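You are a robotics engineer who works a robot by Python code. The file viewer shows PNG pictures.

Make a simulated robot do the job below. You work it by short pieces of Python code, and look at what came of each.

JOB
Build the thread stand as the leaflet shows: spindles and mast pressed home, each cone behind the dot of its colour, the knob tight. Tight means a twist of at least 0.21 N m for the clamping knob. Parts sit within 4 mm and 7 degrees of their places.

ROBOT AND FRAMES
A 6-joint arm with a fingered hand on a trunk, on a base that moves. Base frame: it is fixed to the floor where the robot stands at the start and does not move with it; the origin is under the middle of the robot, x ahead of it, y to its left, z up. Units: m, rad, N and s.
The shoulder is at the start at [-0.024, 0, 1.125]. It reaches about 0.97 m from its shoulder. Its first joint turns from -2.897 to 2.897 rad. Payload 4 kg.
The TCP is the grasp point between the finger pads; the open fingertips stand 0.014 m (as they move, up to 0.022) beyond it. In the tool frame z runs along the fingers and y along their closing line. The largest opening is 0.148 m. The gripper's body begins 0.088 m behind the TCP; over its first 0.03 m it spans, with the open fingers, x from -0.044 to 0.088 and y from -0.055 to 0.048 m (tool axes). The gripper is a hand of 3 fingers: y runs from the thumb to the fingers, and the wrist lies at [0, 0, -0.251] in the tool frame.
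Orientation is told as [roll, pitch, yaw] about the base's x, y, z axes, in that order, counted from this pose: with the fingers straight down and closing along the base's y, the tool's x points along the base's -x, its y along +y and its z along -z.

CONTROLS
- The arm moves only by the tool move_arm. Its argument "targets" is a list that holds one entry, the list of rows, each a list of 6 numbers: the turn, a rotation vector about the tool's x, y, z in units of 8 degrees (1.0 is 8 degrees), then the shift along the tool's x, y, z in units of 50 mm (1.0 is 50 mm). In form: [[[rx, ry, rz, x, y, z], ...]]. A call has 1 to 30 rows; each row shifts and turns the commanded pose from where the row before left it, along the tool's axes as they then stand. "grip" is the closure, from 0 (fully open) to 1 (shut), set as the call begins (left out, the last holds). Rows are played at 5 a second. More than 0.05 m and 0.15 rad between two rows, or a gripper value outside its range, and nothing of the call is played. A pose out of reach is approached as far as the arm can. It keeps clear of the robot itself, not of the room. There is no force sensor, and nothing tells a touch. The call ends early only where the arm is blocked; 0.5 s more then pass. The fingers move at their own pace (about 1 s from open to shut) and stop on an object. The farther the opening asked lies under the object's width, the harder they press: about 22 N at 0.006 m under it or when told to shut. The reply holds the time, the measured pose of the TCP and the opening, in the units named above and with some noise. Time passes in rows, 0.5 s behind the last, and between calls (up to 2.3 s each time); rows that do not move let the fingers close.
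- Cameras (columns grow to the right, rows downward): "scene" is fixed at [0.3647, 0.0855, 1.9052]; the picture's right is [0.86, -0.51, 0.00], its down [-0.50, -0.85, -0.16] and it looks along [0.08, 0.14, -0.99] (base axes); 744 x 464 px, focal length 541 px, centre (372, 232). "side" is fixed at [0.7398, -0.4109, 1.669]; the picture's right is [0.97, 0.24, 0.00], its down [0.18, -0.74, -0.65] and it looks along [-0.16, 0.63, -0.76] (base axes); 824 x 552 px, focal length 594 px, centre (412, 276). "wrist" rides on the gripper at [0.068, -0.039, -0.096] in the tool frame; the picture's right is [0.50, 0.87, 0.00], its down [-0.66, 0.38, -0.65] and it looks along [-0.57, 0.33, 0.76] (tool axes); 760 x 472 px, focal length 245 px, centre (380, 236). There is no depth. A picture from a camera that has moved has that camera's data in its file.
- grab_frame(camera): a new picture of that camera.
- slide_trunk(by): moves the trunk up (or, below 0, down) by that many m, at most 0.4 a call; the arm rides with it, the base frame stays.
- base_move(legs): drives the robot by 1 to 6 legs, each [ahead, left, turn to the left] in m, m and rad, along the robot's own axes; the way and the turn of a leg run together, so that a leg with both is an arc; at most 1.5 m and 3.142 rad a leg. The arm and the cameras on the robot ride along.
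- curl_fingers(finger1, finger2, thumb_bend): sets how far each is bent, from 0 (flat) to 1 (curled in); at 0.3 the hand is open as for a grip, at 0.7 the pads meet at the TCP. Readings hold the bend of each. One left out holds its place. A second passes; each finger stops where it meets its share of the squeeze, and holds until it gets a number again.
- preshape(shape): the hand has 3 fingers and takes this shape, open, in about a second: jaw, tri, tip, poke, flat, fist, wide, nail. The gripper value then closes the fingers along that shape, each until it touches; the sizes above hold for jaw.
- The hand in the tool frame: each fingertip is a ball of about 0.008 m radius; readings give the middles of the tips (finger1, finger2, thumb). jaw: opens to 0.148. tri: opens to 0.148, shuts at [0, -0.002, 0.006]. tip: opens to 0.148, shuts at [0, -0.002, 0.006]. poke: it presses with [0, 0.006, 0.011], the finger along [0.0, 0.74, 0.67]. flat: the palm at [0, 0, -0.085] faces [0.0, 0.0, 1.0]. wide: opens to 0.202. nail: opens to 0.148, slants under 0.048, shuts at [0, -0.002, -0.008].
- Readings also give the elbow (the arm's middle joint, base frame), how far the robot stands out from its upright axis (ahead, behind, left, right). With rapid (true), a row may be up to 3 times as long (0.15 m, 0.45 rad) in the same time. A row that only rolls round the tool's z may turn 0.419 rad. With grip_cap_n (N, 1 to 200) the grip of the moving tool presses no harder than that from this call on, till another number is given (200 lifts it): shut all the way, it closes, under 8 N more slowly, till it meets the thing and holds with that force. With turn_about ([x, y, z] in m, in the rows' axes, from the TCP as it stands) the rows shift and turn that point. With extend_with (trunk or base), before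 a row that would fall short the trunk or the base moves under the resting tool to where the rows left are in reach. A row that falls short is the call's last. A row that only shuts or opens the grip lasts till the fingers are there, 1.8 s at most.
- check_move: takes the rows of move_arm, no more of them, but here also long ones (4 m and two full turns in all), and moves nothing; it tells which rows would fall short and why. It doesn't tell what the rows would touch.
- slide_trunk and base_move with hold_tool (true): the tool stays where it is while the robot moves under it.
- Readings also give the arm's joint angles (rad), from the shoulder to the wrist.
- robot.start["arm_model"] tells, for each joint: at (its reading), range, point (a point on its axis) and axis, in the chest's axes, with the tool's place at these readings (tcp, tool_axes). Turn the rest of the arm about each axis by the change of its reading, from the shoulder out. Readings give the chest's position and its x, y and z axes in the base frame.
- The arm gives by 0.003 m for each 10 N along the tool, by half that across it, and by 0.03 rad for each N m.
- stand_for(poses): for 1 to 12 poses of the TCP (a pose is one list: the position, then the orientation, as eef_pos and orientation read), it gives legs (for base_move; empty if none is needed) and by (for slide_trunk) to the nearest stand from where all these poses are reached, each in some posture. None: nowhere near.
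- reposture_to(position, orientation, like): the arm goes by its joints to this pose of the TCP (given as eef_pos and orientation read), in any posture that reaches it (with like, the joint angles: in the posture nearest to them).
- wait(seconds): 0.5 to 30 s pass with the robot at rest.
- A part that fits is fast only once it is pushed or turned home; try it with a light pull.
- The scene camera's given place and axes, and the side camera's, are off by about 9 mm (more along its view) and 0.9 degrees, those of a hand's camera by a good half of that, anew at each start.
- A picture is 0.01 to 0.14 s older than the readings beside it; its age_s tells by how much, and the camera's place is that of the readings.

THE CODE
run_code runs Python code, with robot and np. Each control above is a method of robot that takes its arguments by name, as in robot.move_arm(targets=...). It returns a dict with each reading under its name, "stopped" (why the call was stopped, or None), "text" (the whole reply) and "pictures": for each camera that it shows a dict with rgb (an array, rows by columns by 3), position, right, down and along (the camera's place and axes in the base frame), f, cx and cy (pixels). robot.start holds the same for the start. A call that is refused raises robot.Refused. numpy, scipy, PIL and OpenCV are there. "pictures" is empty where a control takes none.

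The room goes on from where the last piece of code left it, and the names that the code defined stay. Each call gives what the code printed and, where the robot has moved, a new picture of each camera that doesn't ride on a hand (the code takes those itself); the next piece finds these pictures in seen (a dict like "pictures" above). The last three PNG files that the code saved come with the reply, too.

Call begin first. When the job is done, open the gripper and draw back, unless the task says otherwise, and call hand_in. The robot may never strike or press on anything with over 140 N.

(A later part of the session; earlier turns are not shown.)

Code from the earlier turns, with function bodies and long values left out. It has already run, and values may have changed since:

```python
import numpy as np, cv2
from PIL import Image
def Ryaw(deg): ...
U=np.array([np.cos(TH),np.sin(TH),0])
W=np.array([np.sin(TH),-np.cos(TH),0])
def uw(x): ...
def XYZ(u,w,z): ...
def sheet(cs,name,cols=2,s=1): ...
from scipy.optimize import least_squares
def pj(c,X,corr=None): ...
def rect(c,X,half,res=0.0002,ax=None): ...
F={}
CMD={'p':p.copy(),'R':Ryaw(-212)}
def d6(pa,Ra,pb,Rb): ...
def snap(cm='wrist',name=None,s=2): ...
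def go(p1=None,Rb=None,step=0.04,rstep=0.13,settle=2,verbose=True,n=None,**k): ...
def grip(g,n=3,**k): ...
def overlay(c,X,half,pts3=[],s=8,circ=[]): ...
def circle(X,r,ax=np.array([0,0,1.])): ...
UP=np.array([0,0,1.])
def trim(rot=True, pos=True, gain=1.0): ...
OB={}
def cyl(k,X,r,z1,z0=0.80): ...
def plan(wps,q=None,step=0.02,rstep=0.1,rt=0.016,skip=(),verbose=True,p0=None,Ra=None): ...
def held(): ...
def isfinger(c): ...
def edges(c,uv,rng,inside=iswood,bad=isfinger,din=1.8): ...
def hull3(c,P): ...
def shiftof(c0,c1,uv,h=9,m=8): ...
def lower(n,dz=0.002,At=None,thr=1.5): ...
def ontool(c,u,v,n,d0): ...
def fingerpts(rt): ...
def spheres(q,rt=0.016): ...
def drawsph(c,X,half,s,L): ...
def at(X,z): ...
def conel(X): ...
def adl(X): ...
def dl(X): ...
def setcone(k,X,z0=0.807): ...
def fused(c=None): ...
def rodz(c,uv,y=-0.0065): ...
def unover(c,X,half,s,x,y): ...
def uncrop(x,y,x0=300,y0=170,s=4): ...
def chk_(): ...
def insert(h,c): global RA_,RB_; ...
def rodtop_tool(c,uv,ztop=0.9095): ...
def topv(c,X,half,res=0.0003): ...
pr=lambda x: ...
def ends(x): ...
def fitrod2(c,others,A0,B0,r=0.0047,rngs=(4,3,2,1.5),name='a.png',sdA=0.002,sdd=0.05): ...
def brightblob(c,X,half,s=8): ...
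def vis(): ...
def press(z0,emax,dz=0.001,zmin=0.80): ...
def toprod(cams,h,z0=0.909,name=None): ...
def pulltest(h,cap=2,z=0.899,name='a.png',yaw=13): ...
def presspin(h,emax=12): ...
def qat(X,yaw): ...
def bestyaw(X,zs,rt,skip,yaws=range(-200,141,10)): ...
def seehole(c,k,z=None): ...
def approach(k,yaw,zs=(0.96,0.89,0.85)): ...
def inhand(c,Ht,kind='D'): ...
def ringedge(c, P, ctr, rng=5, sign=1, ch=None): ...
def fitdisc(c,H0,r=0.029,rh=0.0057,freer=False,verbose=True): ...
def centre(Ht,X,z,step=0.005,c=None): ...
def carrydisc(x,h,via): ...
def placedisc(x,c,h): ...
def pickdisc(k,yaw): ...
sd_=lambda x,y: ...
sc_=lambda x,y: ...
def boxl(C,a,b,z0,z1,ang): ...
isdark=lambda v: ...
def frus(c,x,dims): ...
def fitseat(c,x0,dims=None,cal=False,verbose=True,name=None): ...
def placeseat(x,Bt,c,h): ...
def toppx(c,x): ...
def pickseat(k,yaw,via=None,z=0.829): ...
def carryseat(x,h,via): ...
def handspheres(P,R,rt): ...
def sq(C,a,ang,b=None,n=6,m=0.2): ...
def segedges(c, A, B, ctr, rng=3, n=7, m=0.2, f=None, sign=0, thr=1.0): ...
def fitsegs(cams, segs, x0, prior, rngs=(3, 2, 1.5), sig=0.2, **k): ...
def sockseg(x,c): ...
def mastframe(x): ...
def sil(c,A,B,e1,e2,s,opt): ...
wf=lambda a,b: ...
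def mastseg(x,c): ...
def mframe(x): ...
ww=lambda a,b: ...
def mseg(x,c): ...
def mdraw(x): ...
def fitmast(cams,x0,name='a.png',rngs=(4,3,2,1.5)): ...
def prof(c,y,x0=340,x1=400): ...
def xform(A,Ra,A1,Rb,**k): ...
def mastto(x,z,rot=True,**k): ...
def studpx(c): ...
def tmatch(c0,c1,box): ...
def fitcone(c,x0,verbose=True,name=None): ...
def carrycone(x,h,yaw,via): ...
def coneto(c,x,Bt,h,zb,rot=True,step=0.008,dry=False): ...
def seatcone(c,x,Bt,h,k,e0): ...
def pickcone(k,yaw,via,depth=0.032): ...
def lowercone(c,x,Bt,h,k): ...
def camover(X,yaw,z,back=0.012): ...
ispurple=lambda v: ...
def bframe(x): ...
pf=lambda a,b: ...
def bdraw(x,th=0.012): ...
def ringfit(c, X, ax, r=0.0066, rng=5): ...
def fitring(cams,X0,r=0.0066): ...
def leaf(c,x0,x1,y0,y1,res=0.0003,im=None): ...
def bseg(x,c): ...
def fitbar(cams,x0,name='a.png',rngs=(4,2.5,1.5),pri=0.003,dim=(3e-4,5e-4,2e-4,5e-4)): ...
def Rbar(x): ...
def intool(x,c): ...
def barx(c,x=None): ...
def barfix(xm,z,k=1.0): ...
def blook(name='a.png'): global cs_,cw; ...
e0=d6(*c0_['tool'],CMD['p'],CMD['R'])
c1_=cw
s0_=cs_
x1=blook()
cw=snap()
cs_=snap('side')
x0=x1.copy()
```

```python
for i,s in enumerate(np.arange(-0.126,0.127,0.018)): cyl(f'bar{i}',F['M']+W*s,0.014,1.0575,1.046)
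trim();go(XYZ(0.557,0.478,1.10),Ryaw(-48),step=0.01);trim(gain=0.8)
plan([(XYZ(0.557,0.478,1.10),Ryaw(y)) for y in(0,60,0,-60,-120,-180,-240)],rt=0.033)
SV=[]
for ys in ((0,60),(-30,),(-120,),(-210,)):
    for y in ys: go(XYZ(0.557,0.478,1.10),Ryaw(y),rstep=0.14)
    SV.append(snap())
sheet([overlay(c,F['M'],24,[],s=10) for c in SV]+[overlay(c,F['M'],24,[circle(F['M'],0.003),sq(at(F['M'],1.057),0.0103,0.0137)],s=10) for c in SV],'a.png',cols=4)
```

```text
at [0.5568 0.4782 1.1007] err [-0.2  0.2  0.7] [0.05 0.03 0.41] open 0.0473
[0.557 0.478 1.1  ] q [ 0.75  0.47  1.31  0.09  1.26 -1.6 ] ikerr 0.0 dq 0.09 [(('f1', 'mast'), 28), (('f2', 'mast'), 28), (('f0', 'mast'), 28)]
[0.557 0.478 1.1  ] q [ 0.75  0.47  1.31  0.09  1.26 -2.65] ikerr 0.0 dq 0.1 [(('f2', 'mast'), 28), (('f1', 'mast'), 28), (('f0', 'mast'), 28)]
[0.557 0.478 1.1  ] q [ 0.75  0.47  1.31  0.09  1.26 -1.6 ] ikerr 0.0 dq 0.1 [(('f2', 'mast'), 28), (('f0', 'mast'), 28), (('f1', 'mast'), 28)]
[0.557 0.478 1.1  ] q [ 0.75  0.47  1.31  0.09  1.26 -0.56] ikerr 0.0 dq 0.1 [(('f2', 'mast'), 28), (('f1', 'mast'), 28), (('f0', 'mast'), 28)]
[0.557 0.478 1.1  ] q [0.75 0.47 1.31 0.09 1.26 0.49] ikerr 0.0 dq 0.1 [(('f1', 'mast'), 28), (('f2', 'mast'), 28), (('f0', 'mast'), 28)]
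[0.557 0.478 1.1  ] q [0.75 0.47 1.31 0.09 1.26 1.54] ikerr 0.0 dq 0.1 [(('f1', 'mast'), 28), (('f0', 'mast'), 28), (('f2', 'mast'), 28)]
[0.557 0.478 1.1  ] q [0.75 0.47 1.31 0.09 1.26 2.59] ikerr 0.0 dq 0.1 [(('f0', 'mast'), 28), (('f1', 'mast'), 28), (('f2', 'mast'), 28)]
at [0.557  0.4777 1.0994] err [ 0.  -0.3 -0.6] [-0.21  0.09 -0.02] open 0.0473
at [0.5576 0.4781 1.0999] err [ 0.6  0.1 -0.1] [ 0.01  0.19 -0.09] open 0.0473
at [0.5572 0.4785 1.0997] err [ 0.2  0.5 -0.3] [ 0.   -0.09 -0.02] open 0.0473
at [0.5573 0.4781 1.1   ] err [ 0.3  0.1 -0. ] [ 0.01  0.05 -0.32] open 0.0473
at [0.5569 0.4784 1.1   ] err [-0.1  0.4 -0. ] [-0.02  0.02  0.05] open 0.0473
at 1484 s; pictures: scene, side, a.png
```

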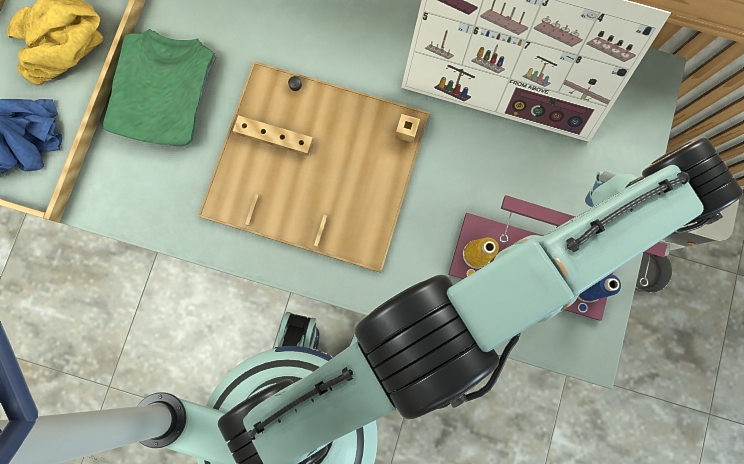

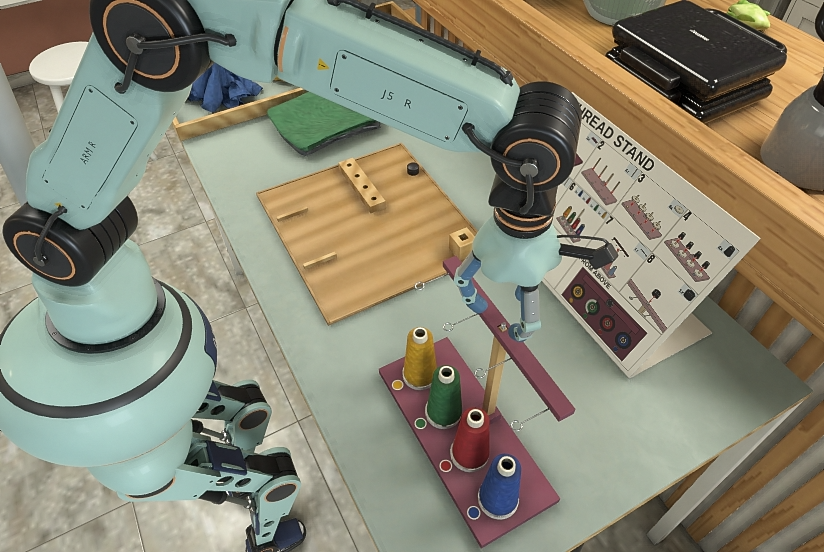

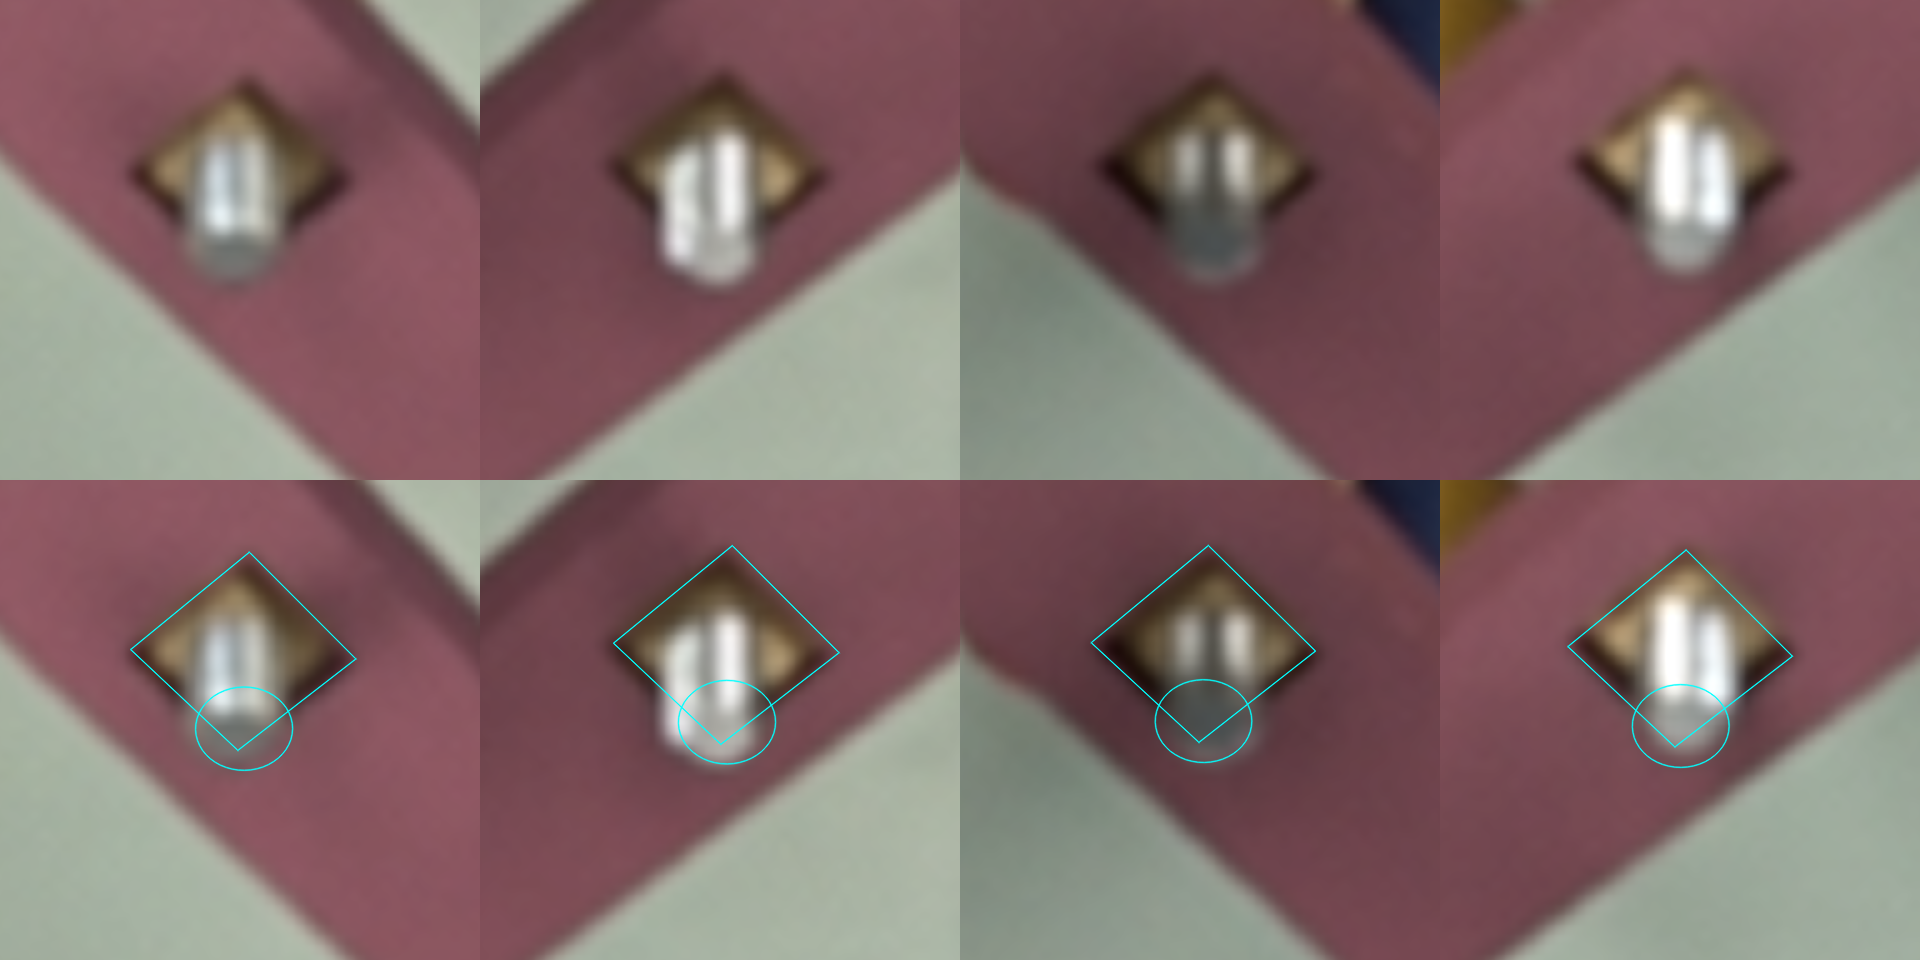

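```python
offs=[-1.0,-1.15,0.9,0.8]
s=least_squares(lambda x:[pj(c,F['M']+U*x[0]+W*x[1])[0]-pj(c,F['M'])[0]-o for c,o in zip(SV,offs)],[0,0],x_scale=0.001);print(s.x,s.fun)
STUD=F['M']+U*s.x[0]+W*s.x[1];print(uw(STUD))
wps=[(XYZ(0.557,0.478,1.12),Ryaw(-100)),(XYZ(0.557,0.478,1.12),Ryaw(10)),(XYZ(0.74,0.27,1.12),Ryaw(10))]
plan(wps,rt=0.033)
go(*wps[0],rstep=0.14);go(*wps[1],rstep=0.14);go(*wps[2],step=0.025)
c=snap();Image.fromarray(cv2.resize(c['rgb'],None,fx=2.5,fy=2.5,interpolation=cv2.INTER_CUBIC)).save('a.png')
```

```text
[0.     0.0008] [0.0499 0.1751 0.0495 0.1748]
[0.557  0.4788 1.066 ]
[0.557 0.478 1.12 ] q [0.76 0.46 1.27 0.09 1.31 0.14] ikerr 0.0 dq 0.1 [(('f0', 'mast'), 29), (('f1', 'mast'), 29), (('f2', 'mast'), 29)]
[0.557 0.478 1.12 ] q [ 0.76  0.46  1.27  0.09  1.31 -1.78] ikerr 0.0 dq 0.1 [(('f1', 'mast'), 45), (('f2', 'mast'), 45), (('f0', 'mast'), 45)]
[0.74 0.27 1.12] q [ 0.28  0.65  0.88  0.04  1.48 -1.28] ikerr 0.0 dq 0.06 [(('f2', 'mast'), 40), (('f0', 'bar4'), 49), (('f0', 'bar5'), 49)]
at [0.5568 0.4779 1.1187] err [-0.2 -0.1 -1.3] [-0.06  0.3   0.11] open 0.0473
at [0.5564 0.4782 1.1187] err [-0.6  0.2 -1.3] [-0.14  0.31 -0.01] open 0.0473
at [0.7376 0.2707 1.1195] err [-2.4  0.7 -0.5] [-0.27  0.33 -0.16] open 0.0473
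at 1494 s; pictures: scene, side, a.png
```

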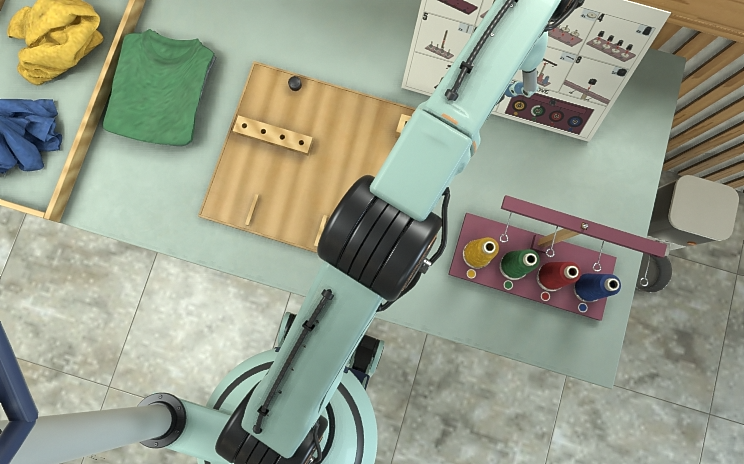

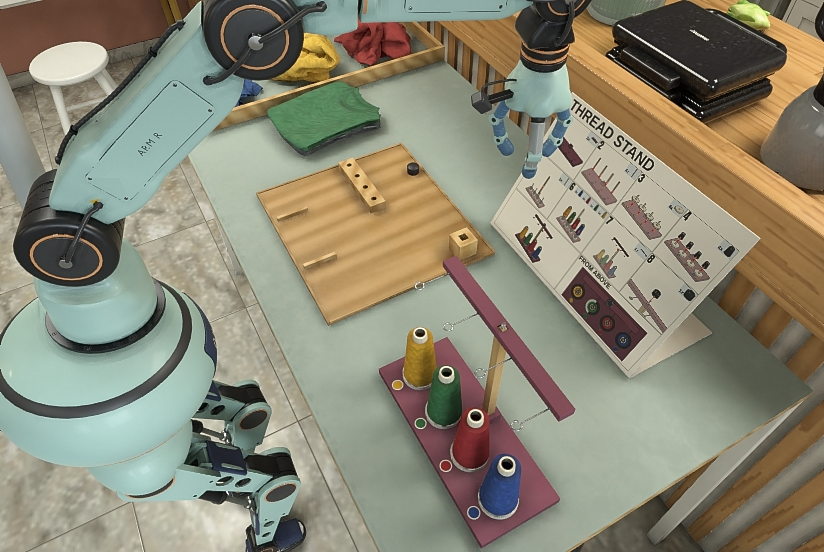

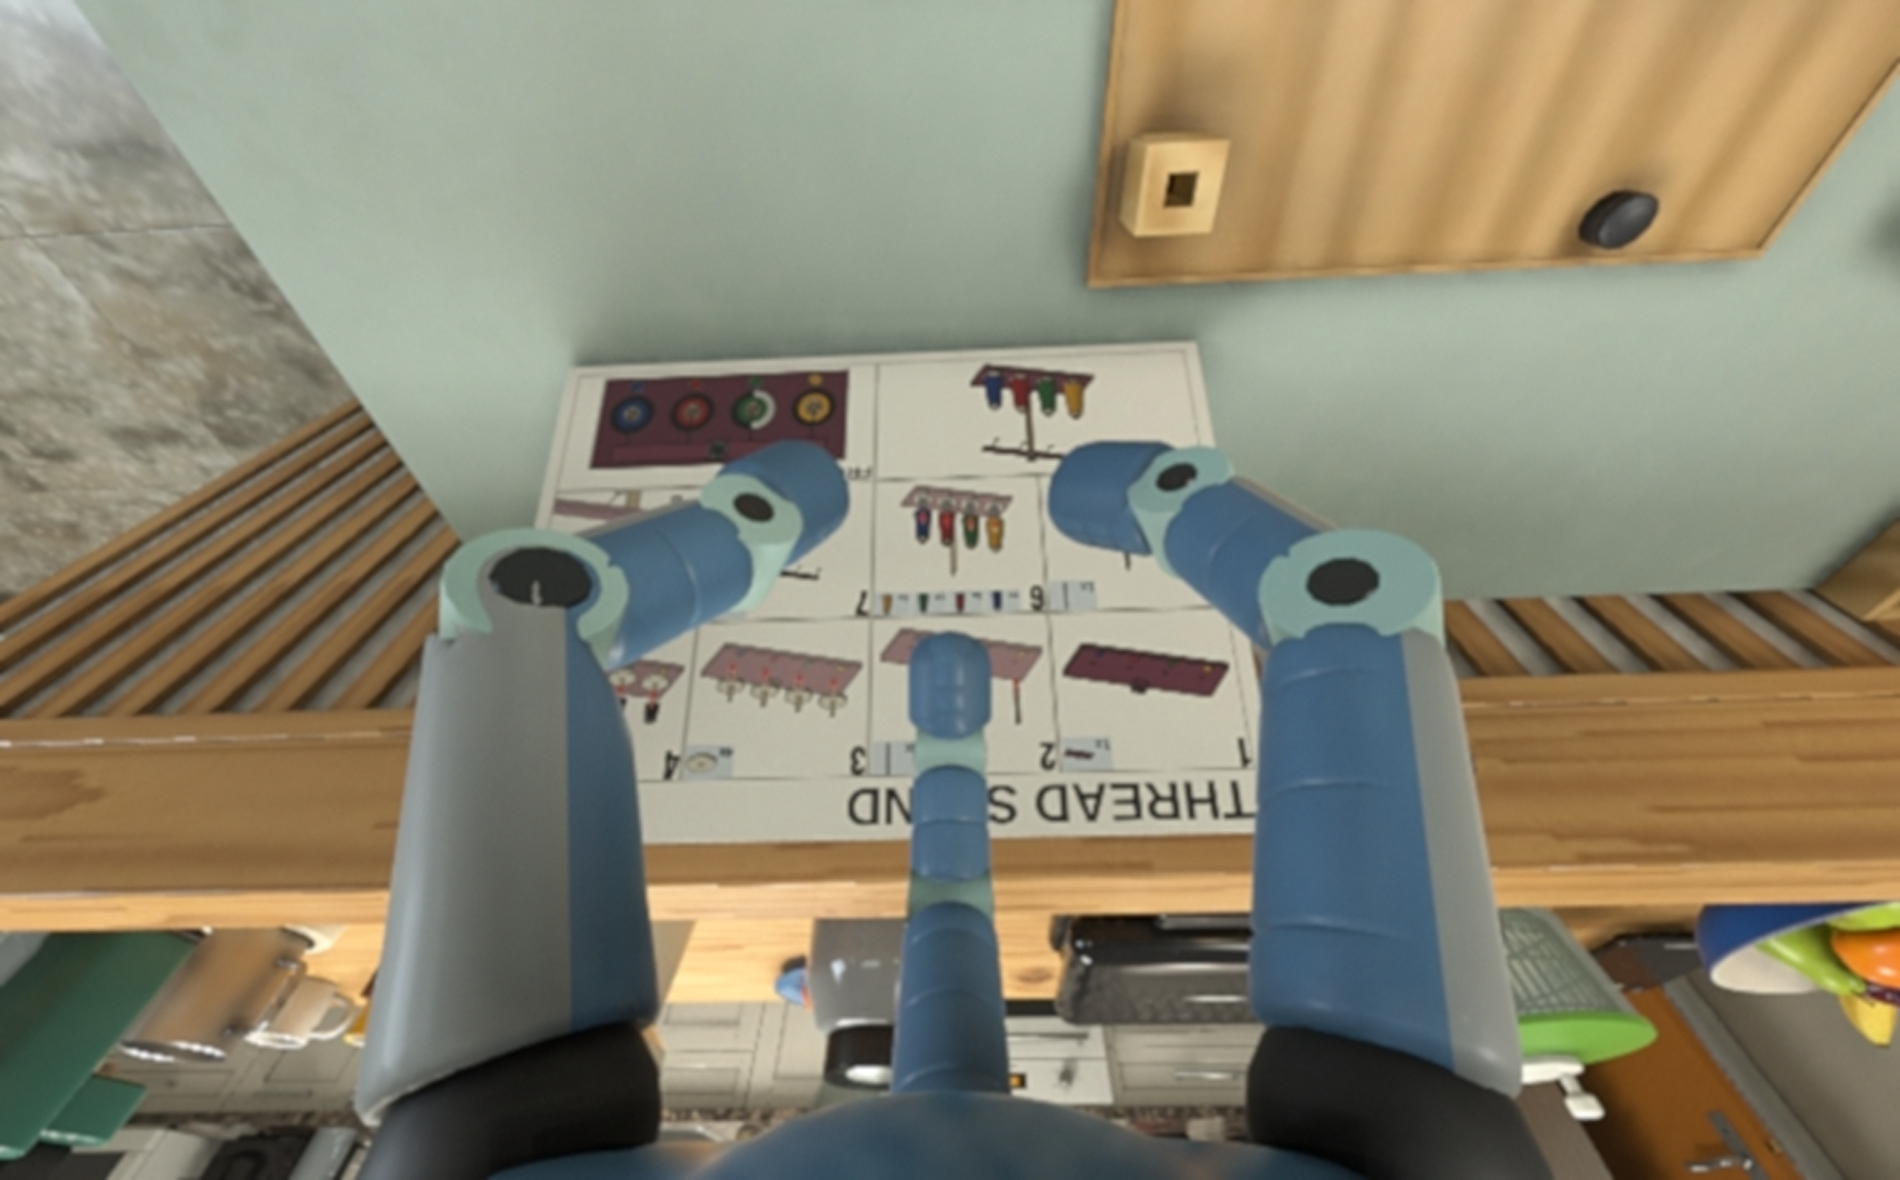

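```python
cs_=snap('side')
# leaflet plane
La,Lb=XYZ(0.815,0.32,0.80),XYZ(0.965,0.32,1.075);Lv=(Lb-La)/np.linalg.norm(Lb-La)
for P,y in((XYZ(0.80,0.36,1.03),-100),(XYZ(0.78,0.38,1.02),-120),(XYZ(0.76,0.40,1.02),-140)):
    plan([(XYZ(0.74,0.27,1.12),Ryaw(y)),(P,Ryaw(y))],rt=0.033)
im,_,_=rect(cs_,La+Lv*0.155,0.22,res=0.0003,ax=(W,-Lv));Image.fromarray(im[180:1300]).save('a.png')
```

```text
[0.74 0.27 1.12] q [0.28 0.66 0.88 0.04 1.48 0.64] ikerr 0.0 dq 0.1 [(('f2', 'bar0'), 153), (('f2', 'bar1'), 160), (('f1', 'bar0'), 165)]
[0.8  0.36 1.03] q [0.37 1.22 0.03 0.05 1.76 0.56] ikerr 0.0166 dq 0.29 [(('f0', 'leaflet'), 96), (('fore', 'bar0'), 104), (('fore', 'bar1'), 115)]
[0.74 0.27 1.12] q [0.28 0.66 0.88 0.04 1.48 0.99] ikerr 0.0 dq 0.1 [(('f2', 'bar0'), 153), (('f1', 'bar0'), 157), (('f2', 'bar1'), 160)]
[0.78 0.38 1.02] q [0.41 1.26 0.03 0.05 1.78 0.87] ikerr 0.0036 dq 0.37 [(('fore', 'bar0'), 86), (('fore', 'bar1'), 96), (('f0', 'leaflet'), 98)]
[0.74 0.27 1.12] q [0.28 0.66 0.88 0.04 1.48 1.34] ikerr 0.0 dq 0.1 [(('f2', 'bar0'), 153), (('f1', 'bar0'), 153), (('f2', 'bar1'), 160)]
[0.76 0.4  1.02] q [0.45 1.02 0.47 0.06 1.53 1.17] ikerr 0.0 dq 0.1 [(('cam', 'leaflet'), 116), (('f0', 'leaflet'), 119), (('f1', 'bar2'), 127)]
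at 1494 s; pictures: a.png
```

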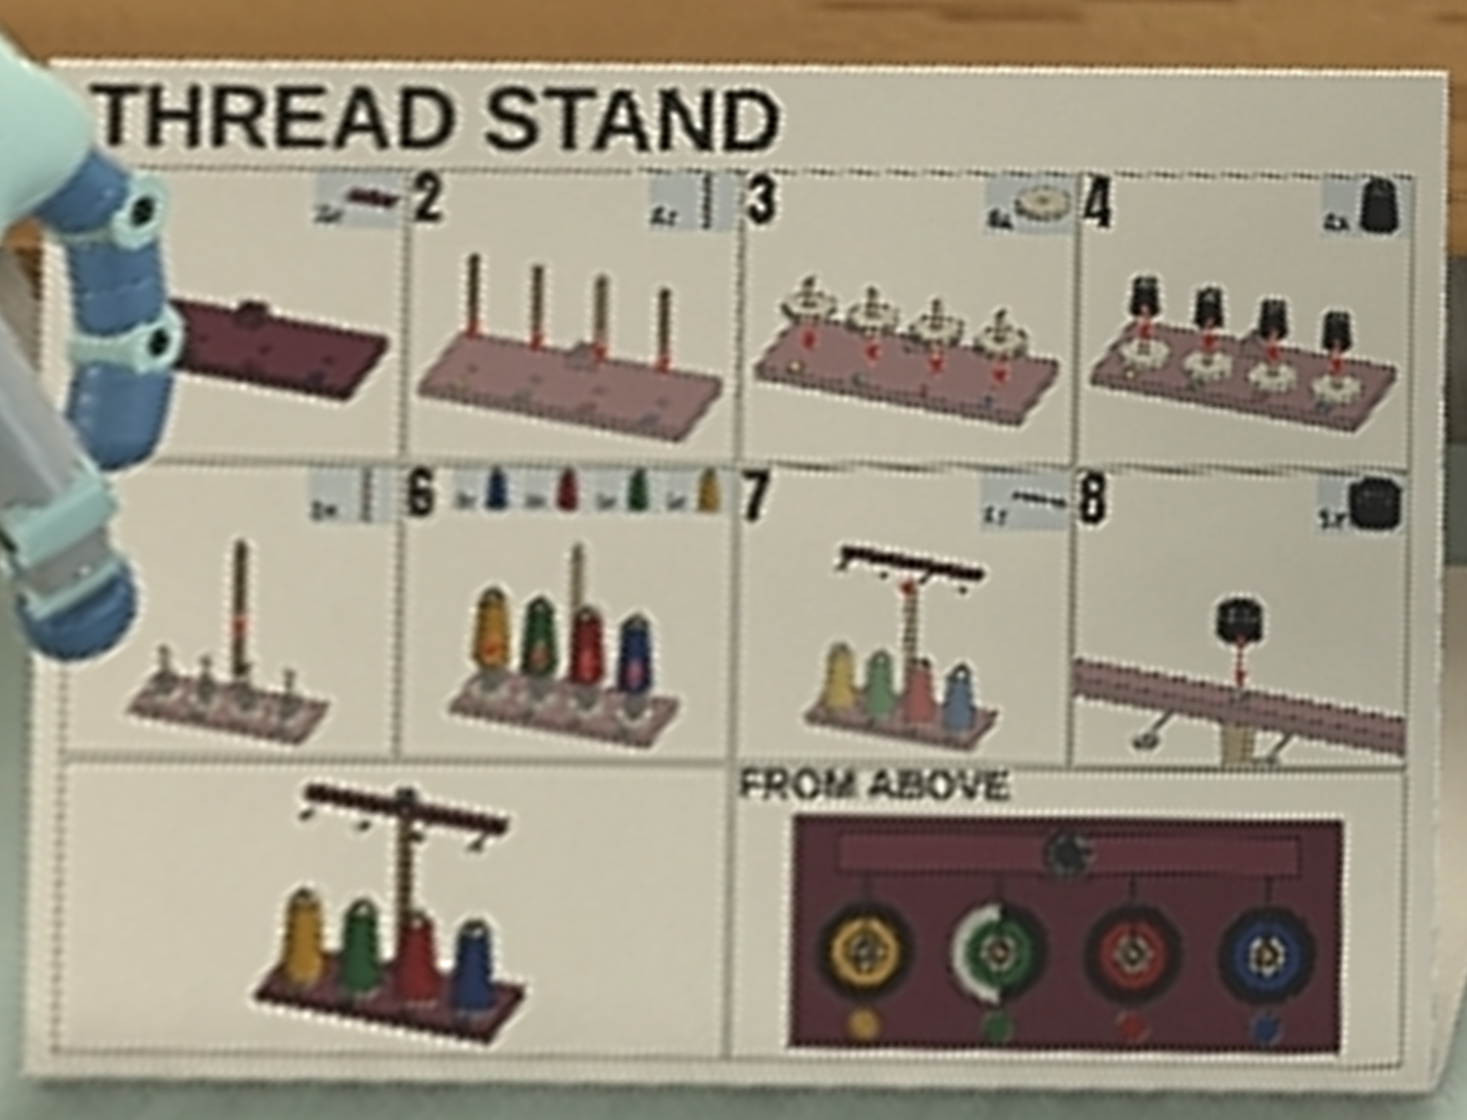

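```python
K0=XYZ(0.75,-0.11,0.826)
wps=[(XYZ(0.72,0.1,1.08),Ryaw(10)),(at(K0,0.95),Ryaw(10)),(at(K0,0.87),Ryaw(10)),(at(K0,0.87),Ryaw(-80))]
plan(wps,rt=0.033)
go(*wps[0],step=0.03);go(*wps[1],step=0.03);trim(gain=0.8)
KV=[snap()]
go(*wps[2],step=0.015);KV.append(snap())
go(*wps[3]);KV.append(snap())
sheet([overlay(c,K0,50,[circle(K0,0.013)],s=6) for c in KV]+[overlay(snap('side'),K0,20,[circle(K0,0.013)],s=15)],'a.png',cols=3)
```

```text
[0.72 0.1  1.08] q [-0.01  0.51  1.24 -0.    1.26 -0.99] ikerr 0.0 dq 0.06 [(('f2', 'bar0'), 162), (('f2', 'bar1'), 169), (('f2', 'bar2'), 177)]
[ 0.75 -0.11  0.95] q [-0.34  0.84  1.03 -0.05  1.15 -0.65] ikerr 0.0 dq 0.04 [(('f0', 'knob'), 108), (('f1', 'knob'), 108), (('f2', 'knob'), 108)]
[ 0.75 -0.11  0.87] q [-0.33  0.95  1.06 -0.05  1.01 -0.64] ikerr 0.0 dq 0.04 [(('f1', 'knob'), 31), (('f0', 'knob'), 31), (('f2', 'knob'), 31)]
[ 0.75 -0.11  0.87] q [-0.33  0.95  1.06 -0.05  1.01  0.93] ikerr 0.0 dq 0.1 [(('f0', 'knob'), 31), (('f2', 'knob'), 31), (('f1', 'knob'), 31)]
at [0.7194 0.1007 1.0788] err [-0.6  0.7 -1.2] [-0.3   0.4  -0.07] open 0.0473
at [ 0.7491 -0.1093  0.9487] err [-0.9  0.7 -1.3] [-0.29  0.4  -0.17] open 0.0473
at [ 0.7499 -0.1099  0.8703] err [-0.1  0.1  0.3] [ 0.26  0.18 -0.12] open 0.0473
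at [ 0.7498 -0.1109  0.8697] err [-0.2 -0.9 -0.3] [ 0.27 -0.18 -0.02] open 0.0473
at 1503 s; pictures: scene, side, a.png
```

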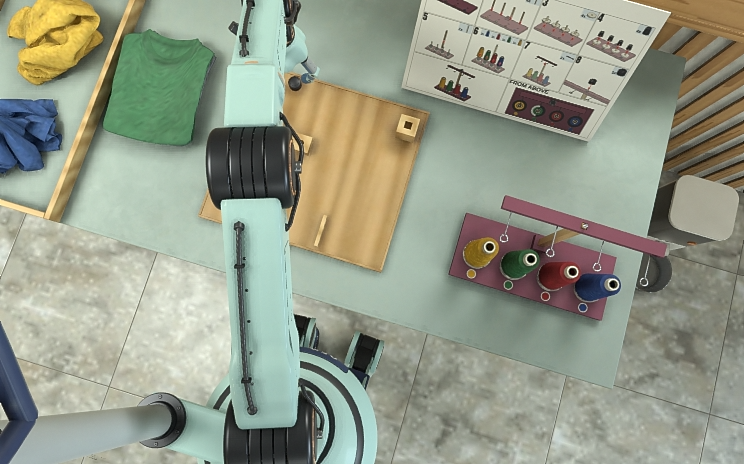

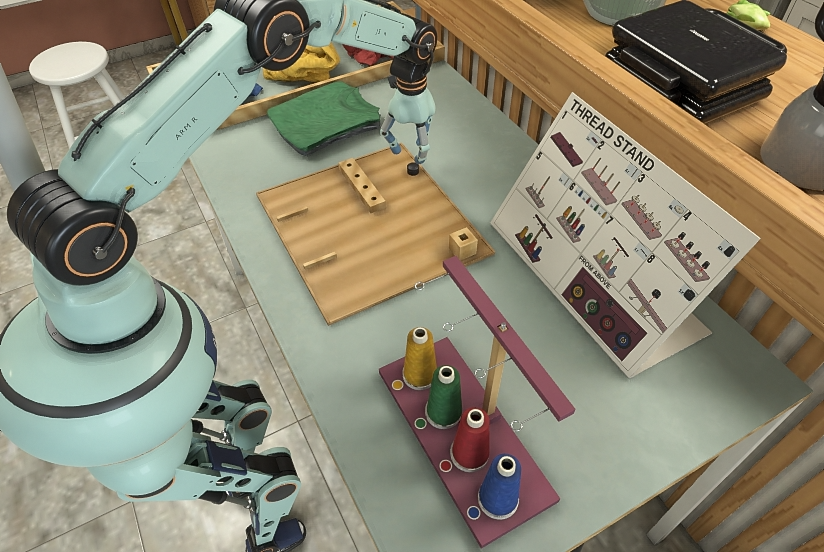

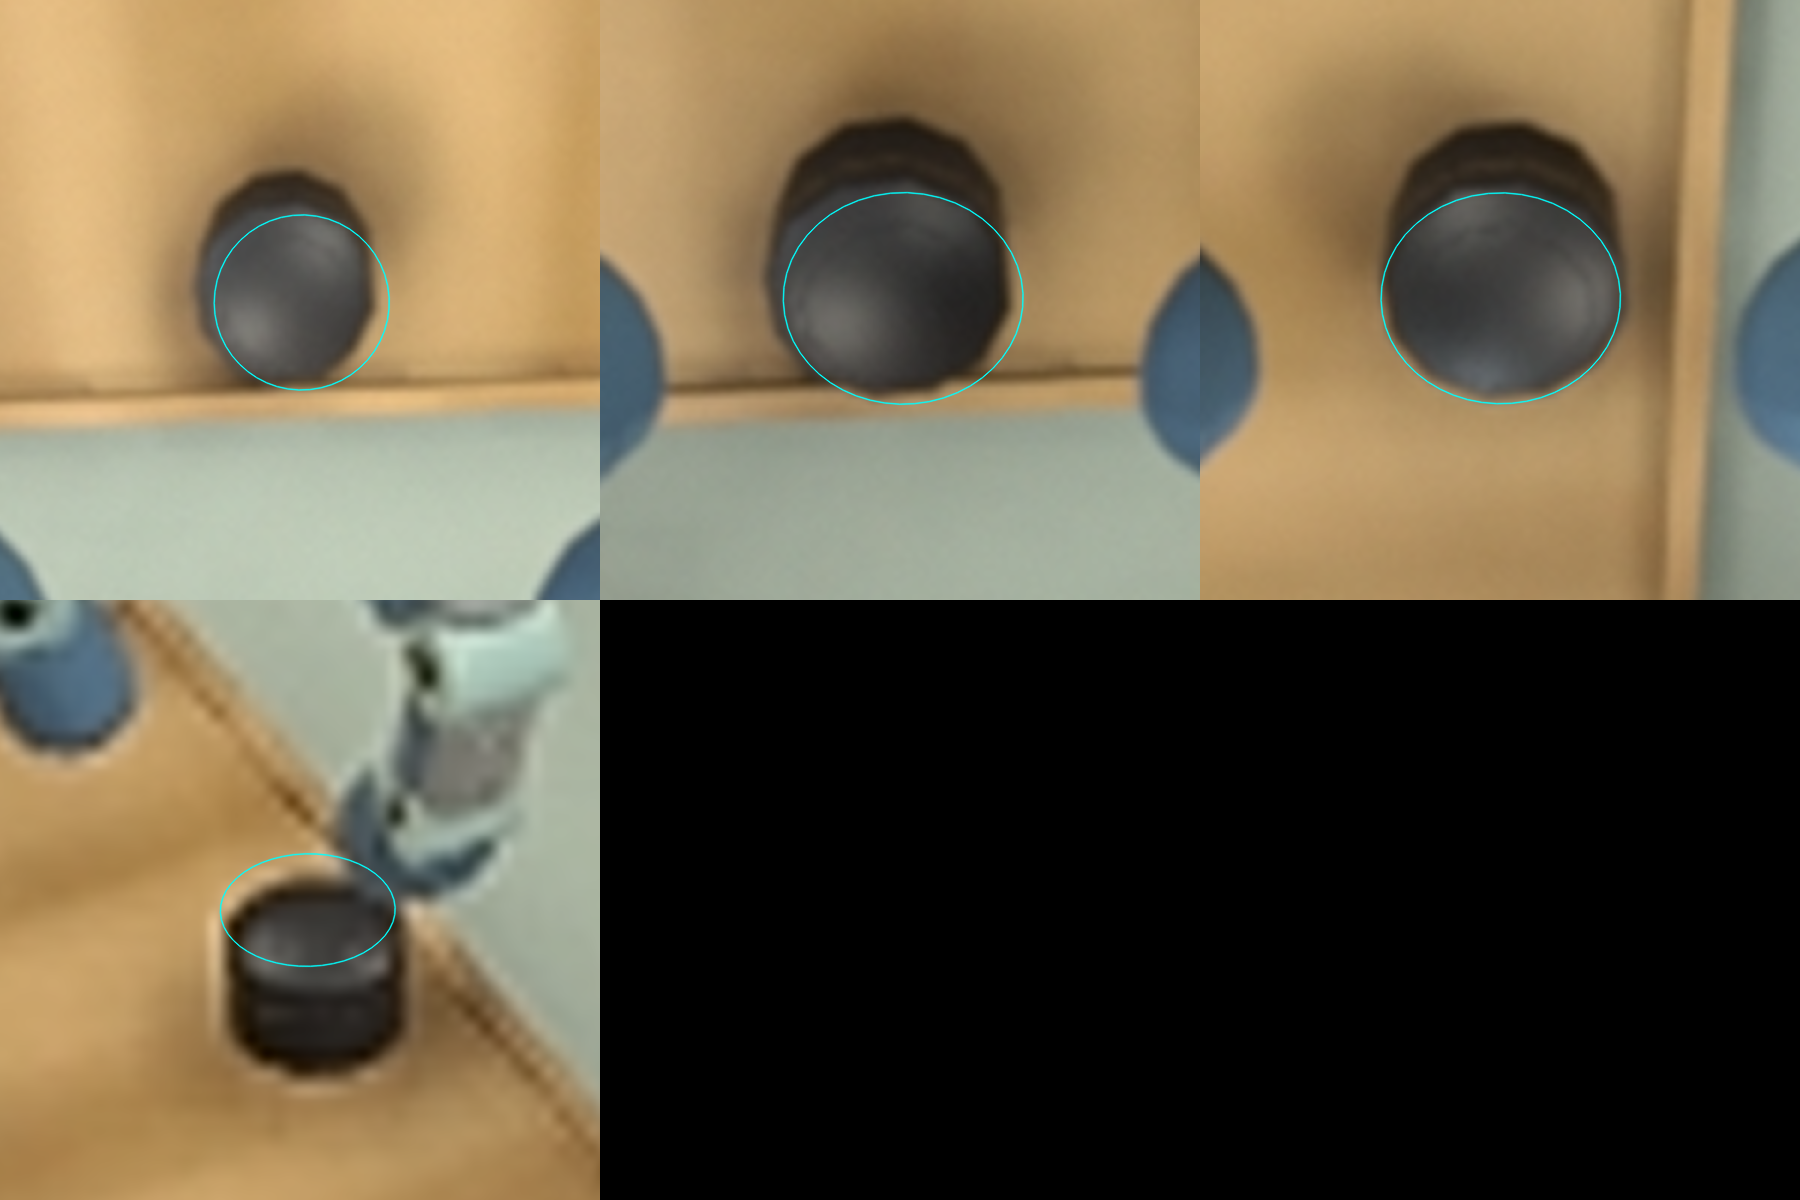

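```python
def kverts(x,N=12):
    # x: u,w,zbottom,height,r,phase/10 (azimuth of a corner),tilt u/10,tilt w/10
    B=XYZ(*x[:3]);ez=UP+U*x[6]*10+W*x[7]*10;ez/=np.linalg.norm(ez);a=np.array([1.,0,0]);a-=ez*(a@ez);a/=np.linalg.norm(a);b=np.cross(ez,a)
    t=(x[5]*10+np.arange(N+1)*2*np.pi/N)[:,None];E=np.cos(t)*a+np.sin(t)*b
    return B+x[4]*E,B+x[4]*E+ez*x[3],B,ez
kin=lambda v:v.max()<120 and v.max()-v.min()<30 and v[2]-v[0]<14
def fitknob(cams,x0,pri,rngs=(4,2.5,1.5),name=None,verbose=True):
    x0=np.array(x0,float);x=x0.copy();V=lambda x:np.r_[kverts(x)[0][:-1],kverts(x)[1][:-1]]
    for rng in rngs:
        ED=[edges(c,pj(c,V(x)),rng,inside=kin) for c in cams]
        def res(x):
            r=[]
            for c,ed in zip(cams,ED):
                uv=pj(c,V(x));r+=[w*((uv[i]*(1-t)+uv[j]*t-e)@n)/0.2 for i,j,t,n,e,w in ed]
            r=np.array(r);r=np.sign(r)*np.sqrt(2*2.25*(np.sqrt(1+r**2/2.25)-1));return np.r_[r,(x-x0)/pri]
        s=least_squares(res,x,x_scale=0.001);x=s.x
    if verbose: print('knob',np.round(x[:3],4),'h,r',np.round(x[3:5]*1000,2),'phase',round(np.degrees(x[5]*10),1),'tilt',np.round(np.degrees(x[6:]*10),1),[len(e) for e in ED],'rms',round(np.std(s.fun),2))
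    if name: sheet([overlay(c,XYZ(*x[:3])+UP*0.008,45 if c['cam']=='wrist' else 18,list(kverts(x)[:2]),s=8 if c['cam']=='wrist' else 20) for c in cams],name,cols=2)
    return x,s.cost
best=min((fitknob(KV,[0.7493,-0.1085,0.807,0.017,0.0137,np.radians(ph)/10,0,0],np.array([3e-3,3e-3,2e-4,3e-3,1e-3,0.02,1e-5,1e-5])) for ph in(0,10,20)),key=lambda t:t[1]);xk=best[0]
go(XYZ(xk[0],xk[1],0.845),step=0.008);KV2=[snap()]
go(None,Ryaw(10));KV2.append(snap())
go(None,Ryaw(70));KV2.append(snap())
xk,_=fitknob(KV2+KV[1:2],xk,np.array([3e-3,3e-3,5e-4,3e-3,1e-3,0.02,1e-5,1e-5]),name='a.png')
```

```text
knob [ 0.7506 -0.1084  0.807 ] h,r [15.24 13.81] phase 2.8 tilt [0. 0.] [88, 133, 133] rms 1.89
knob [ 0.7506 -0.1084  0.8071] h,r [15.16 13.85] phase 3.4 tilt [0. 0.] [87, 135, 134] rms 1.88
knob [ 0.7506 -0.1084  0.8069] h,r [15.44 13.79] phase 29.1 tilt [0. 0.] [89, 135, 134] rms 1.97
at [ 0.7507 -0.1083  0.846 ] err [0.1 0.1 1. ] [ 0.29 -0.2   0.11] open 0.0473
at [ 0.7505 -0.1089  0.8447] err [-0.1 -0.5 -0.3] [ 0.08 -0.31  0.2 ] open 0.0473
at [ 0.7506 -0.1084  0.8459] err [-0.   0.   0.9] [0.02 0.02 0.01] open 0.0473
knob [ 0.7502 -0.108   0.8064] h,r [15.58 13.81] phase 0.7 tilt [ 0. -0.] [147, 140, 152, 117] rms 2.13
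at 1510 s; pictures: scene, side, a.png
```

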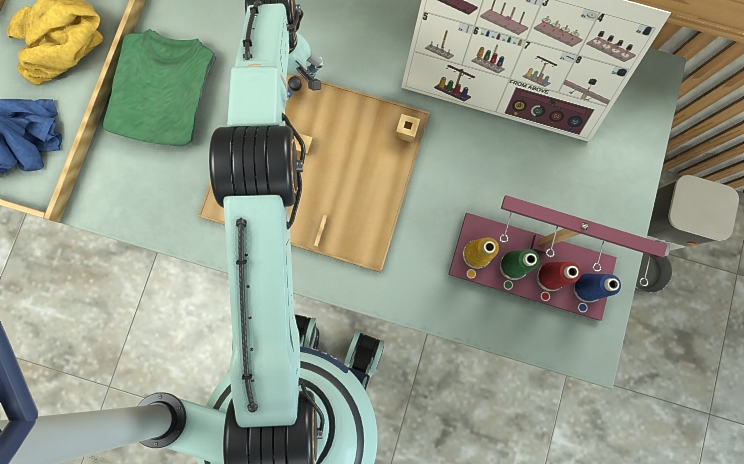

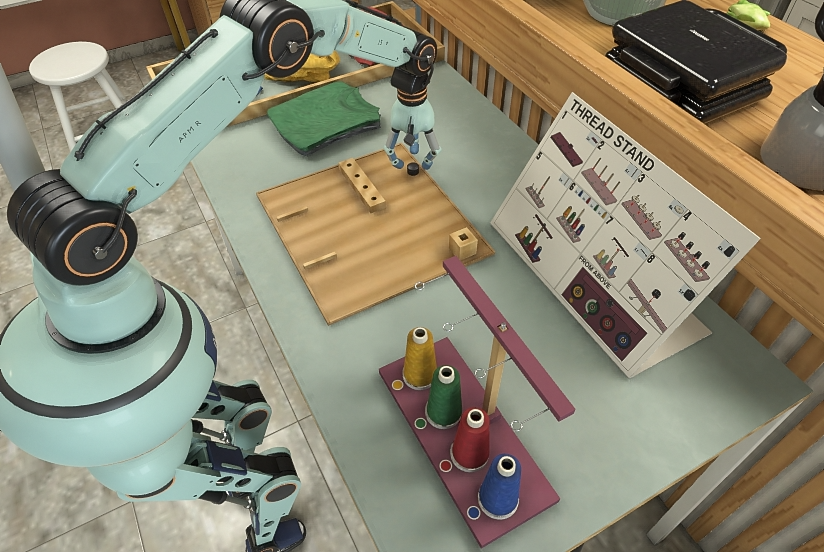

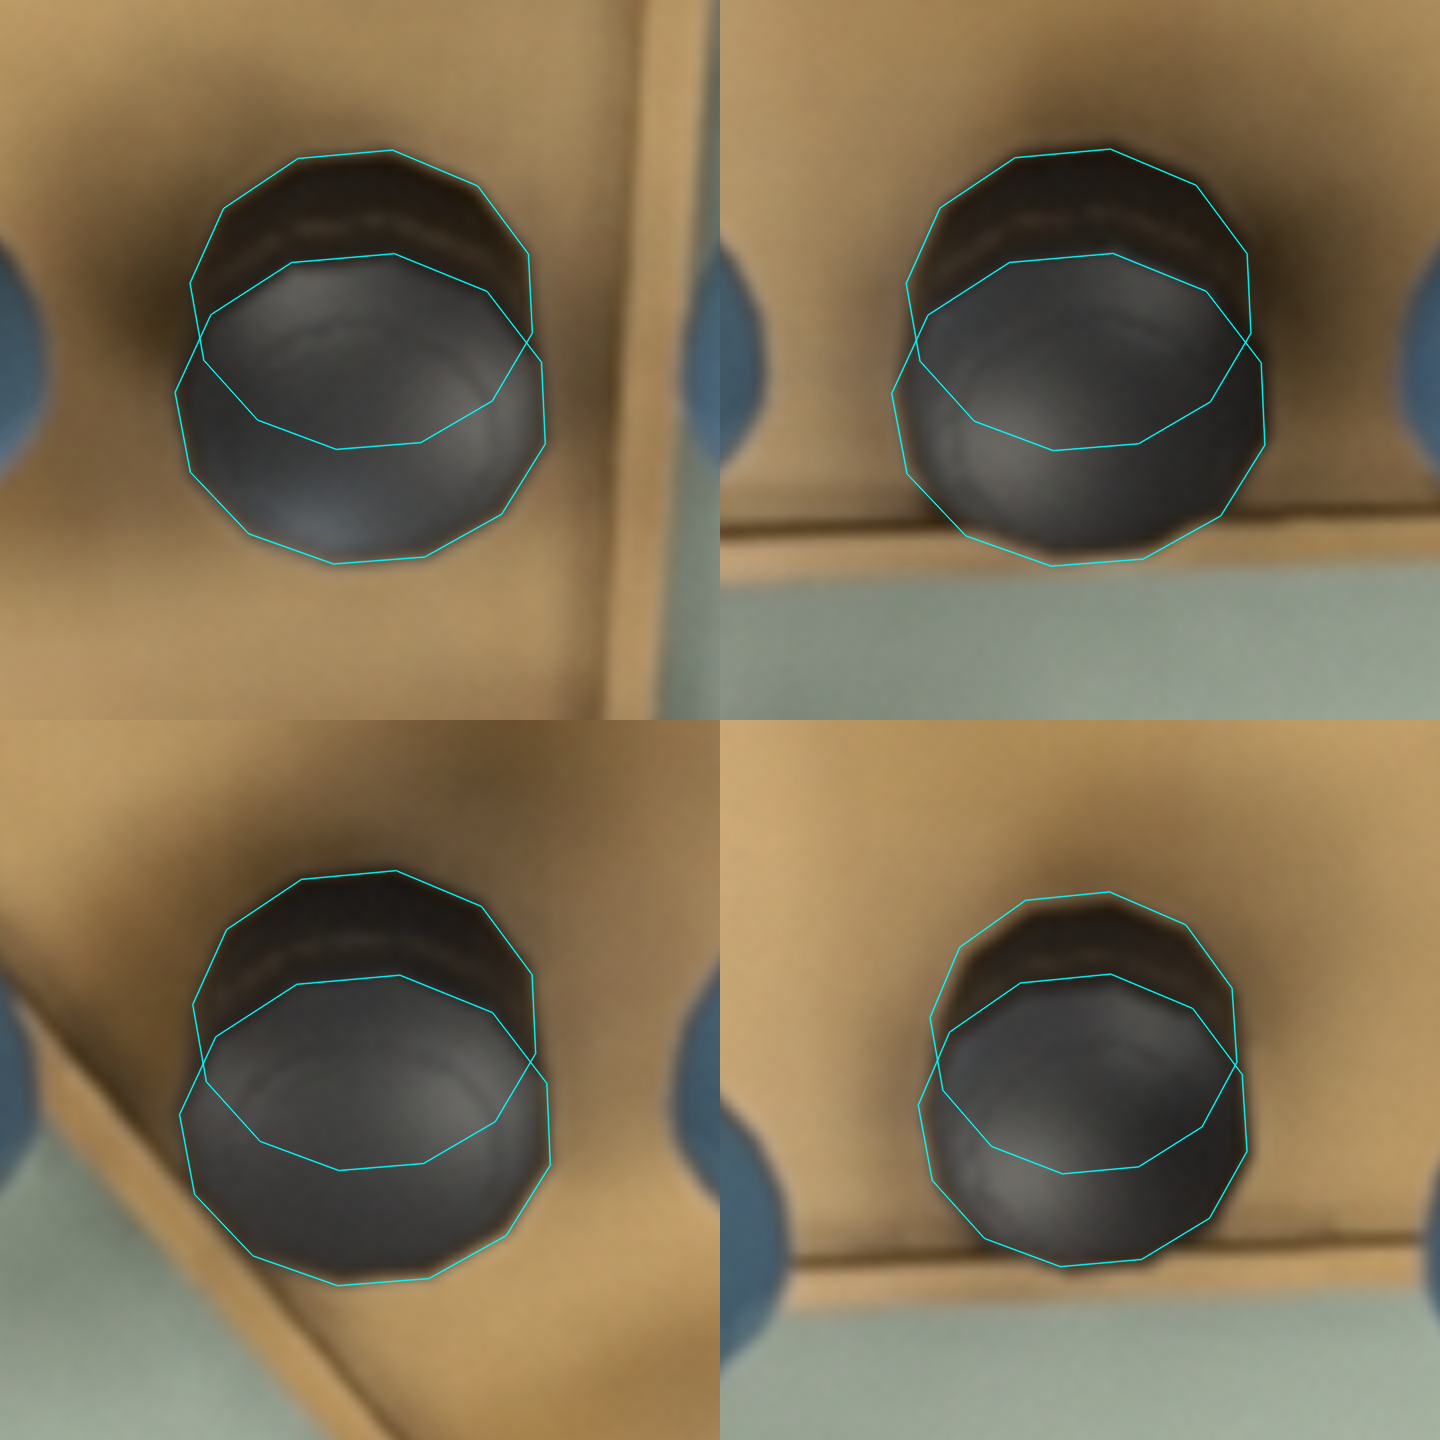

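```python
KB=XYZ(xk[0],xk[1],0.807)
ims=[]
for c in KV2:
    for z in (0.807,0.813):
        im,_,_=rect(c,at(KB,z),0.05,res=0.0002);im=im.copy()
        for d in (20,25,30): cv2.line(im,(0,250-d*5),(40,250-d*5),(255,0,0),1)
        ims.append(im)
sheet(ims[0::2]+ims[1::2],'a.png',cols=3)
grip(0.765,n=4,grip_cap_n=5)
go(at(KB,0.838),Ryaw(76),step=0.006)
c=snap();x,_=fitknob([c],xk,np.array([3e-3,3e-3,5e-4,1e-4,1e-4,0.02,1e-5,1e-5]));print(c['tool'][1].T@(XYZ(*x[:3])-c['tool'][0])*1000)
```

```text
grip 0.765 open 0.0358 bend [0.61, 0.61, 0.61] tips [[22.1, 13.1, 6.8], [-22.6, 12.7, 5.9], [-0.1, -25.3, 6.0]]
at [ 0.7504 -0.1077  0.8386] err [0.1 0.3 0.6] [ 0.06 -0.01  0.22] open 0.0356
knob [ 0.7509 -0.1081  0.8064] h,r [15.63 13.74] phase 0.5 tilt [ 0. -0.] [147] rms 1.58
[-0.0504  0.5093 32.0945]
at 1512 s; pictures: scene, side, a.png
```

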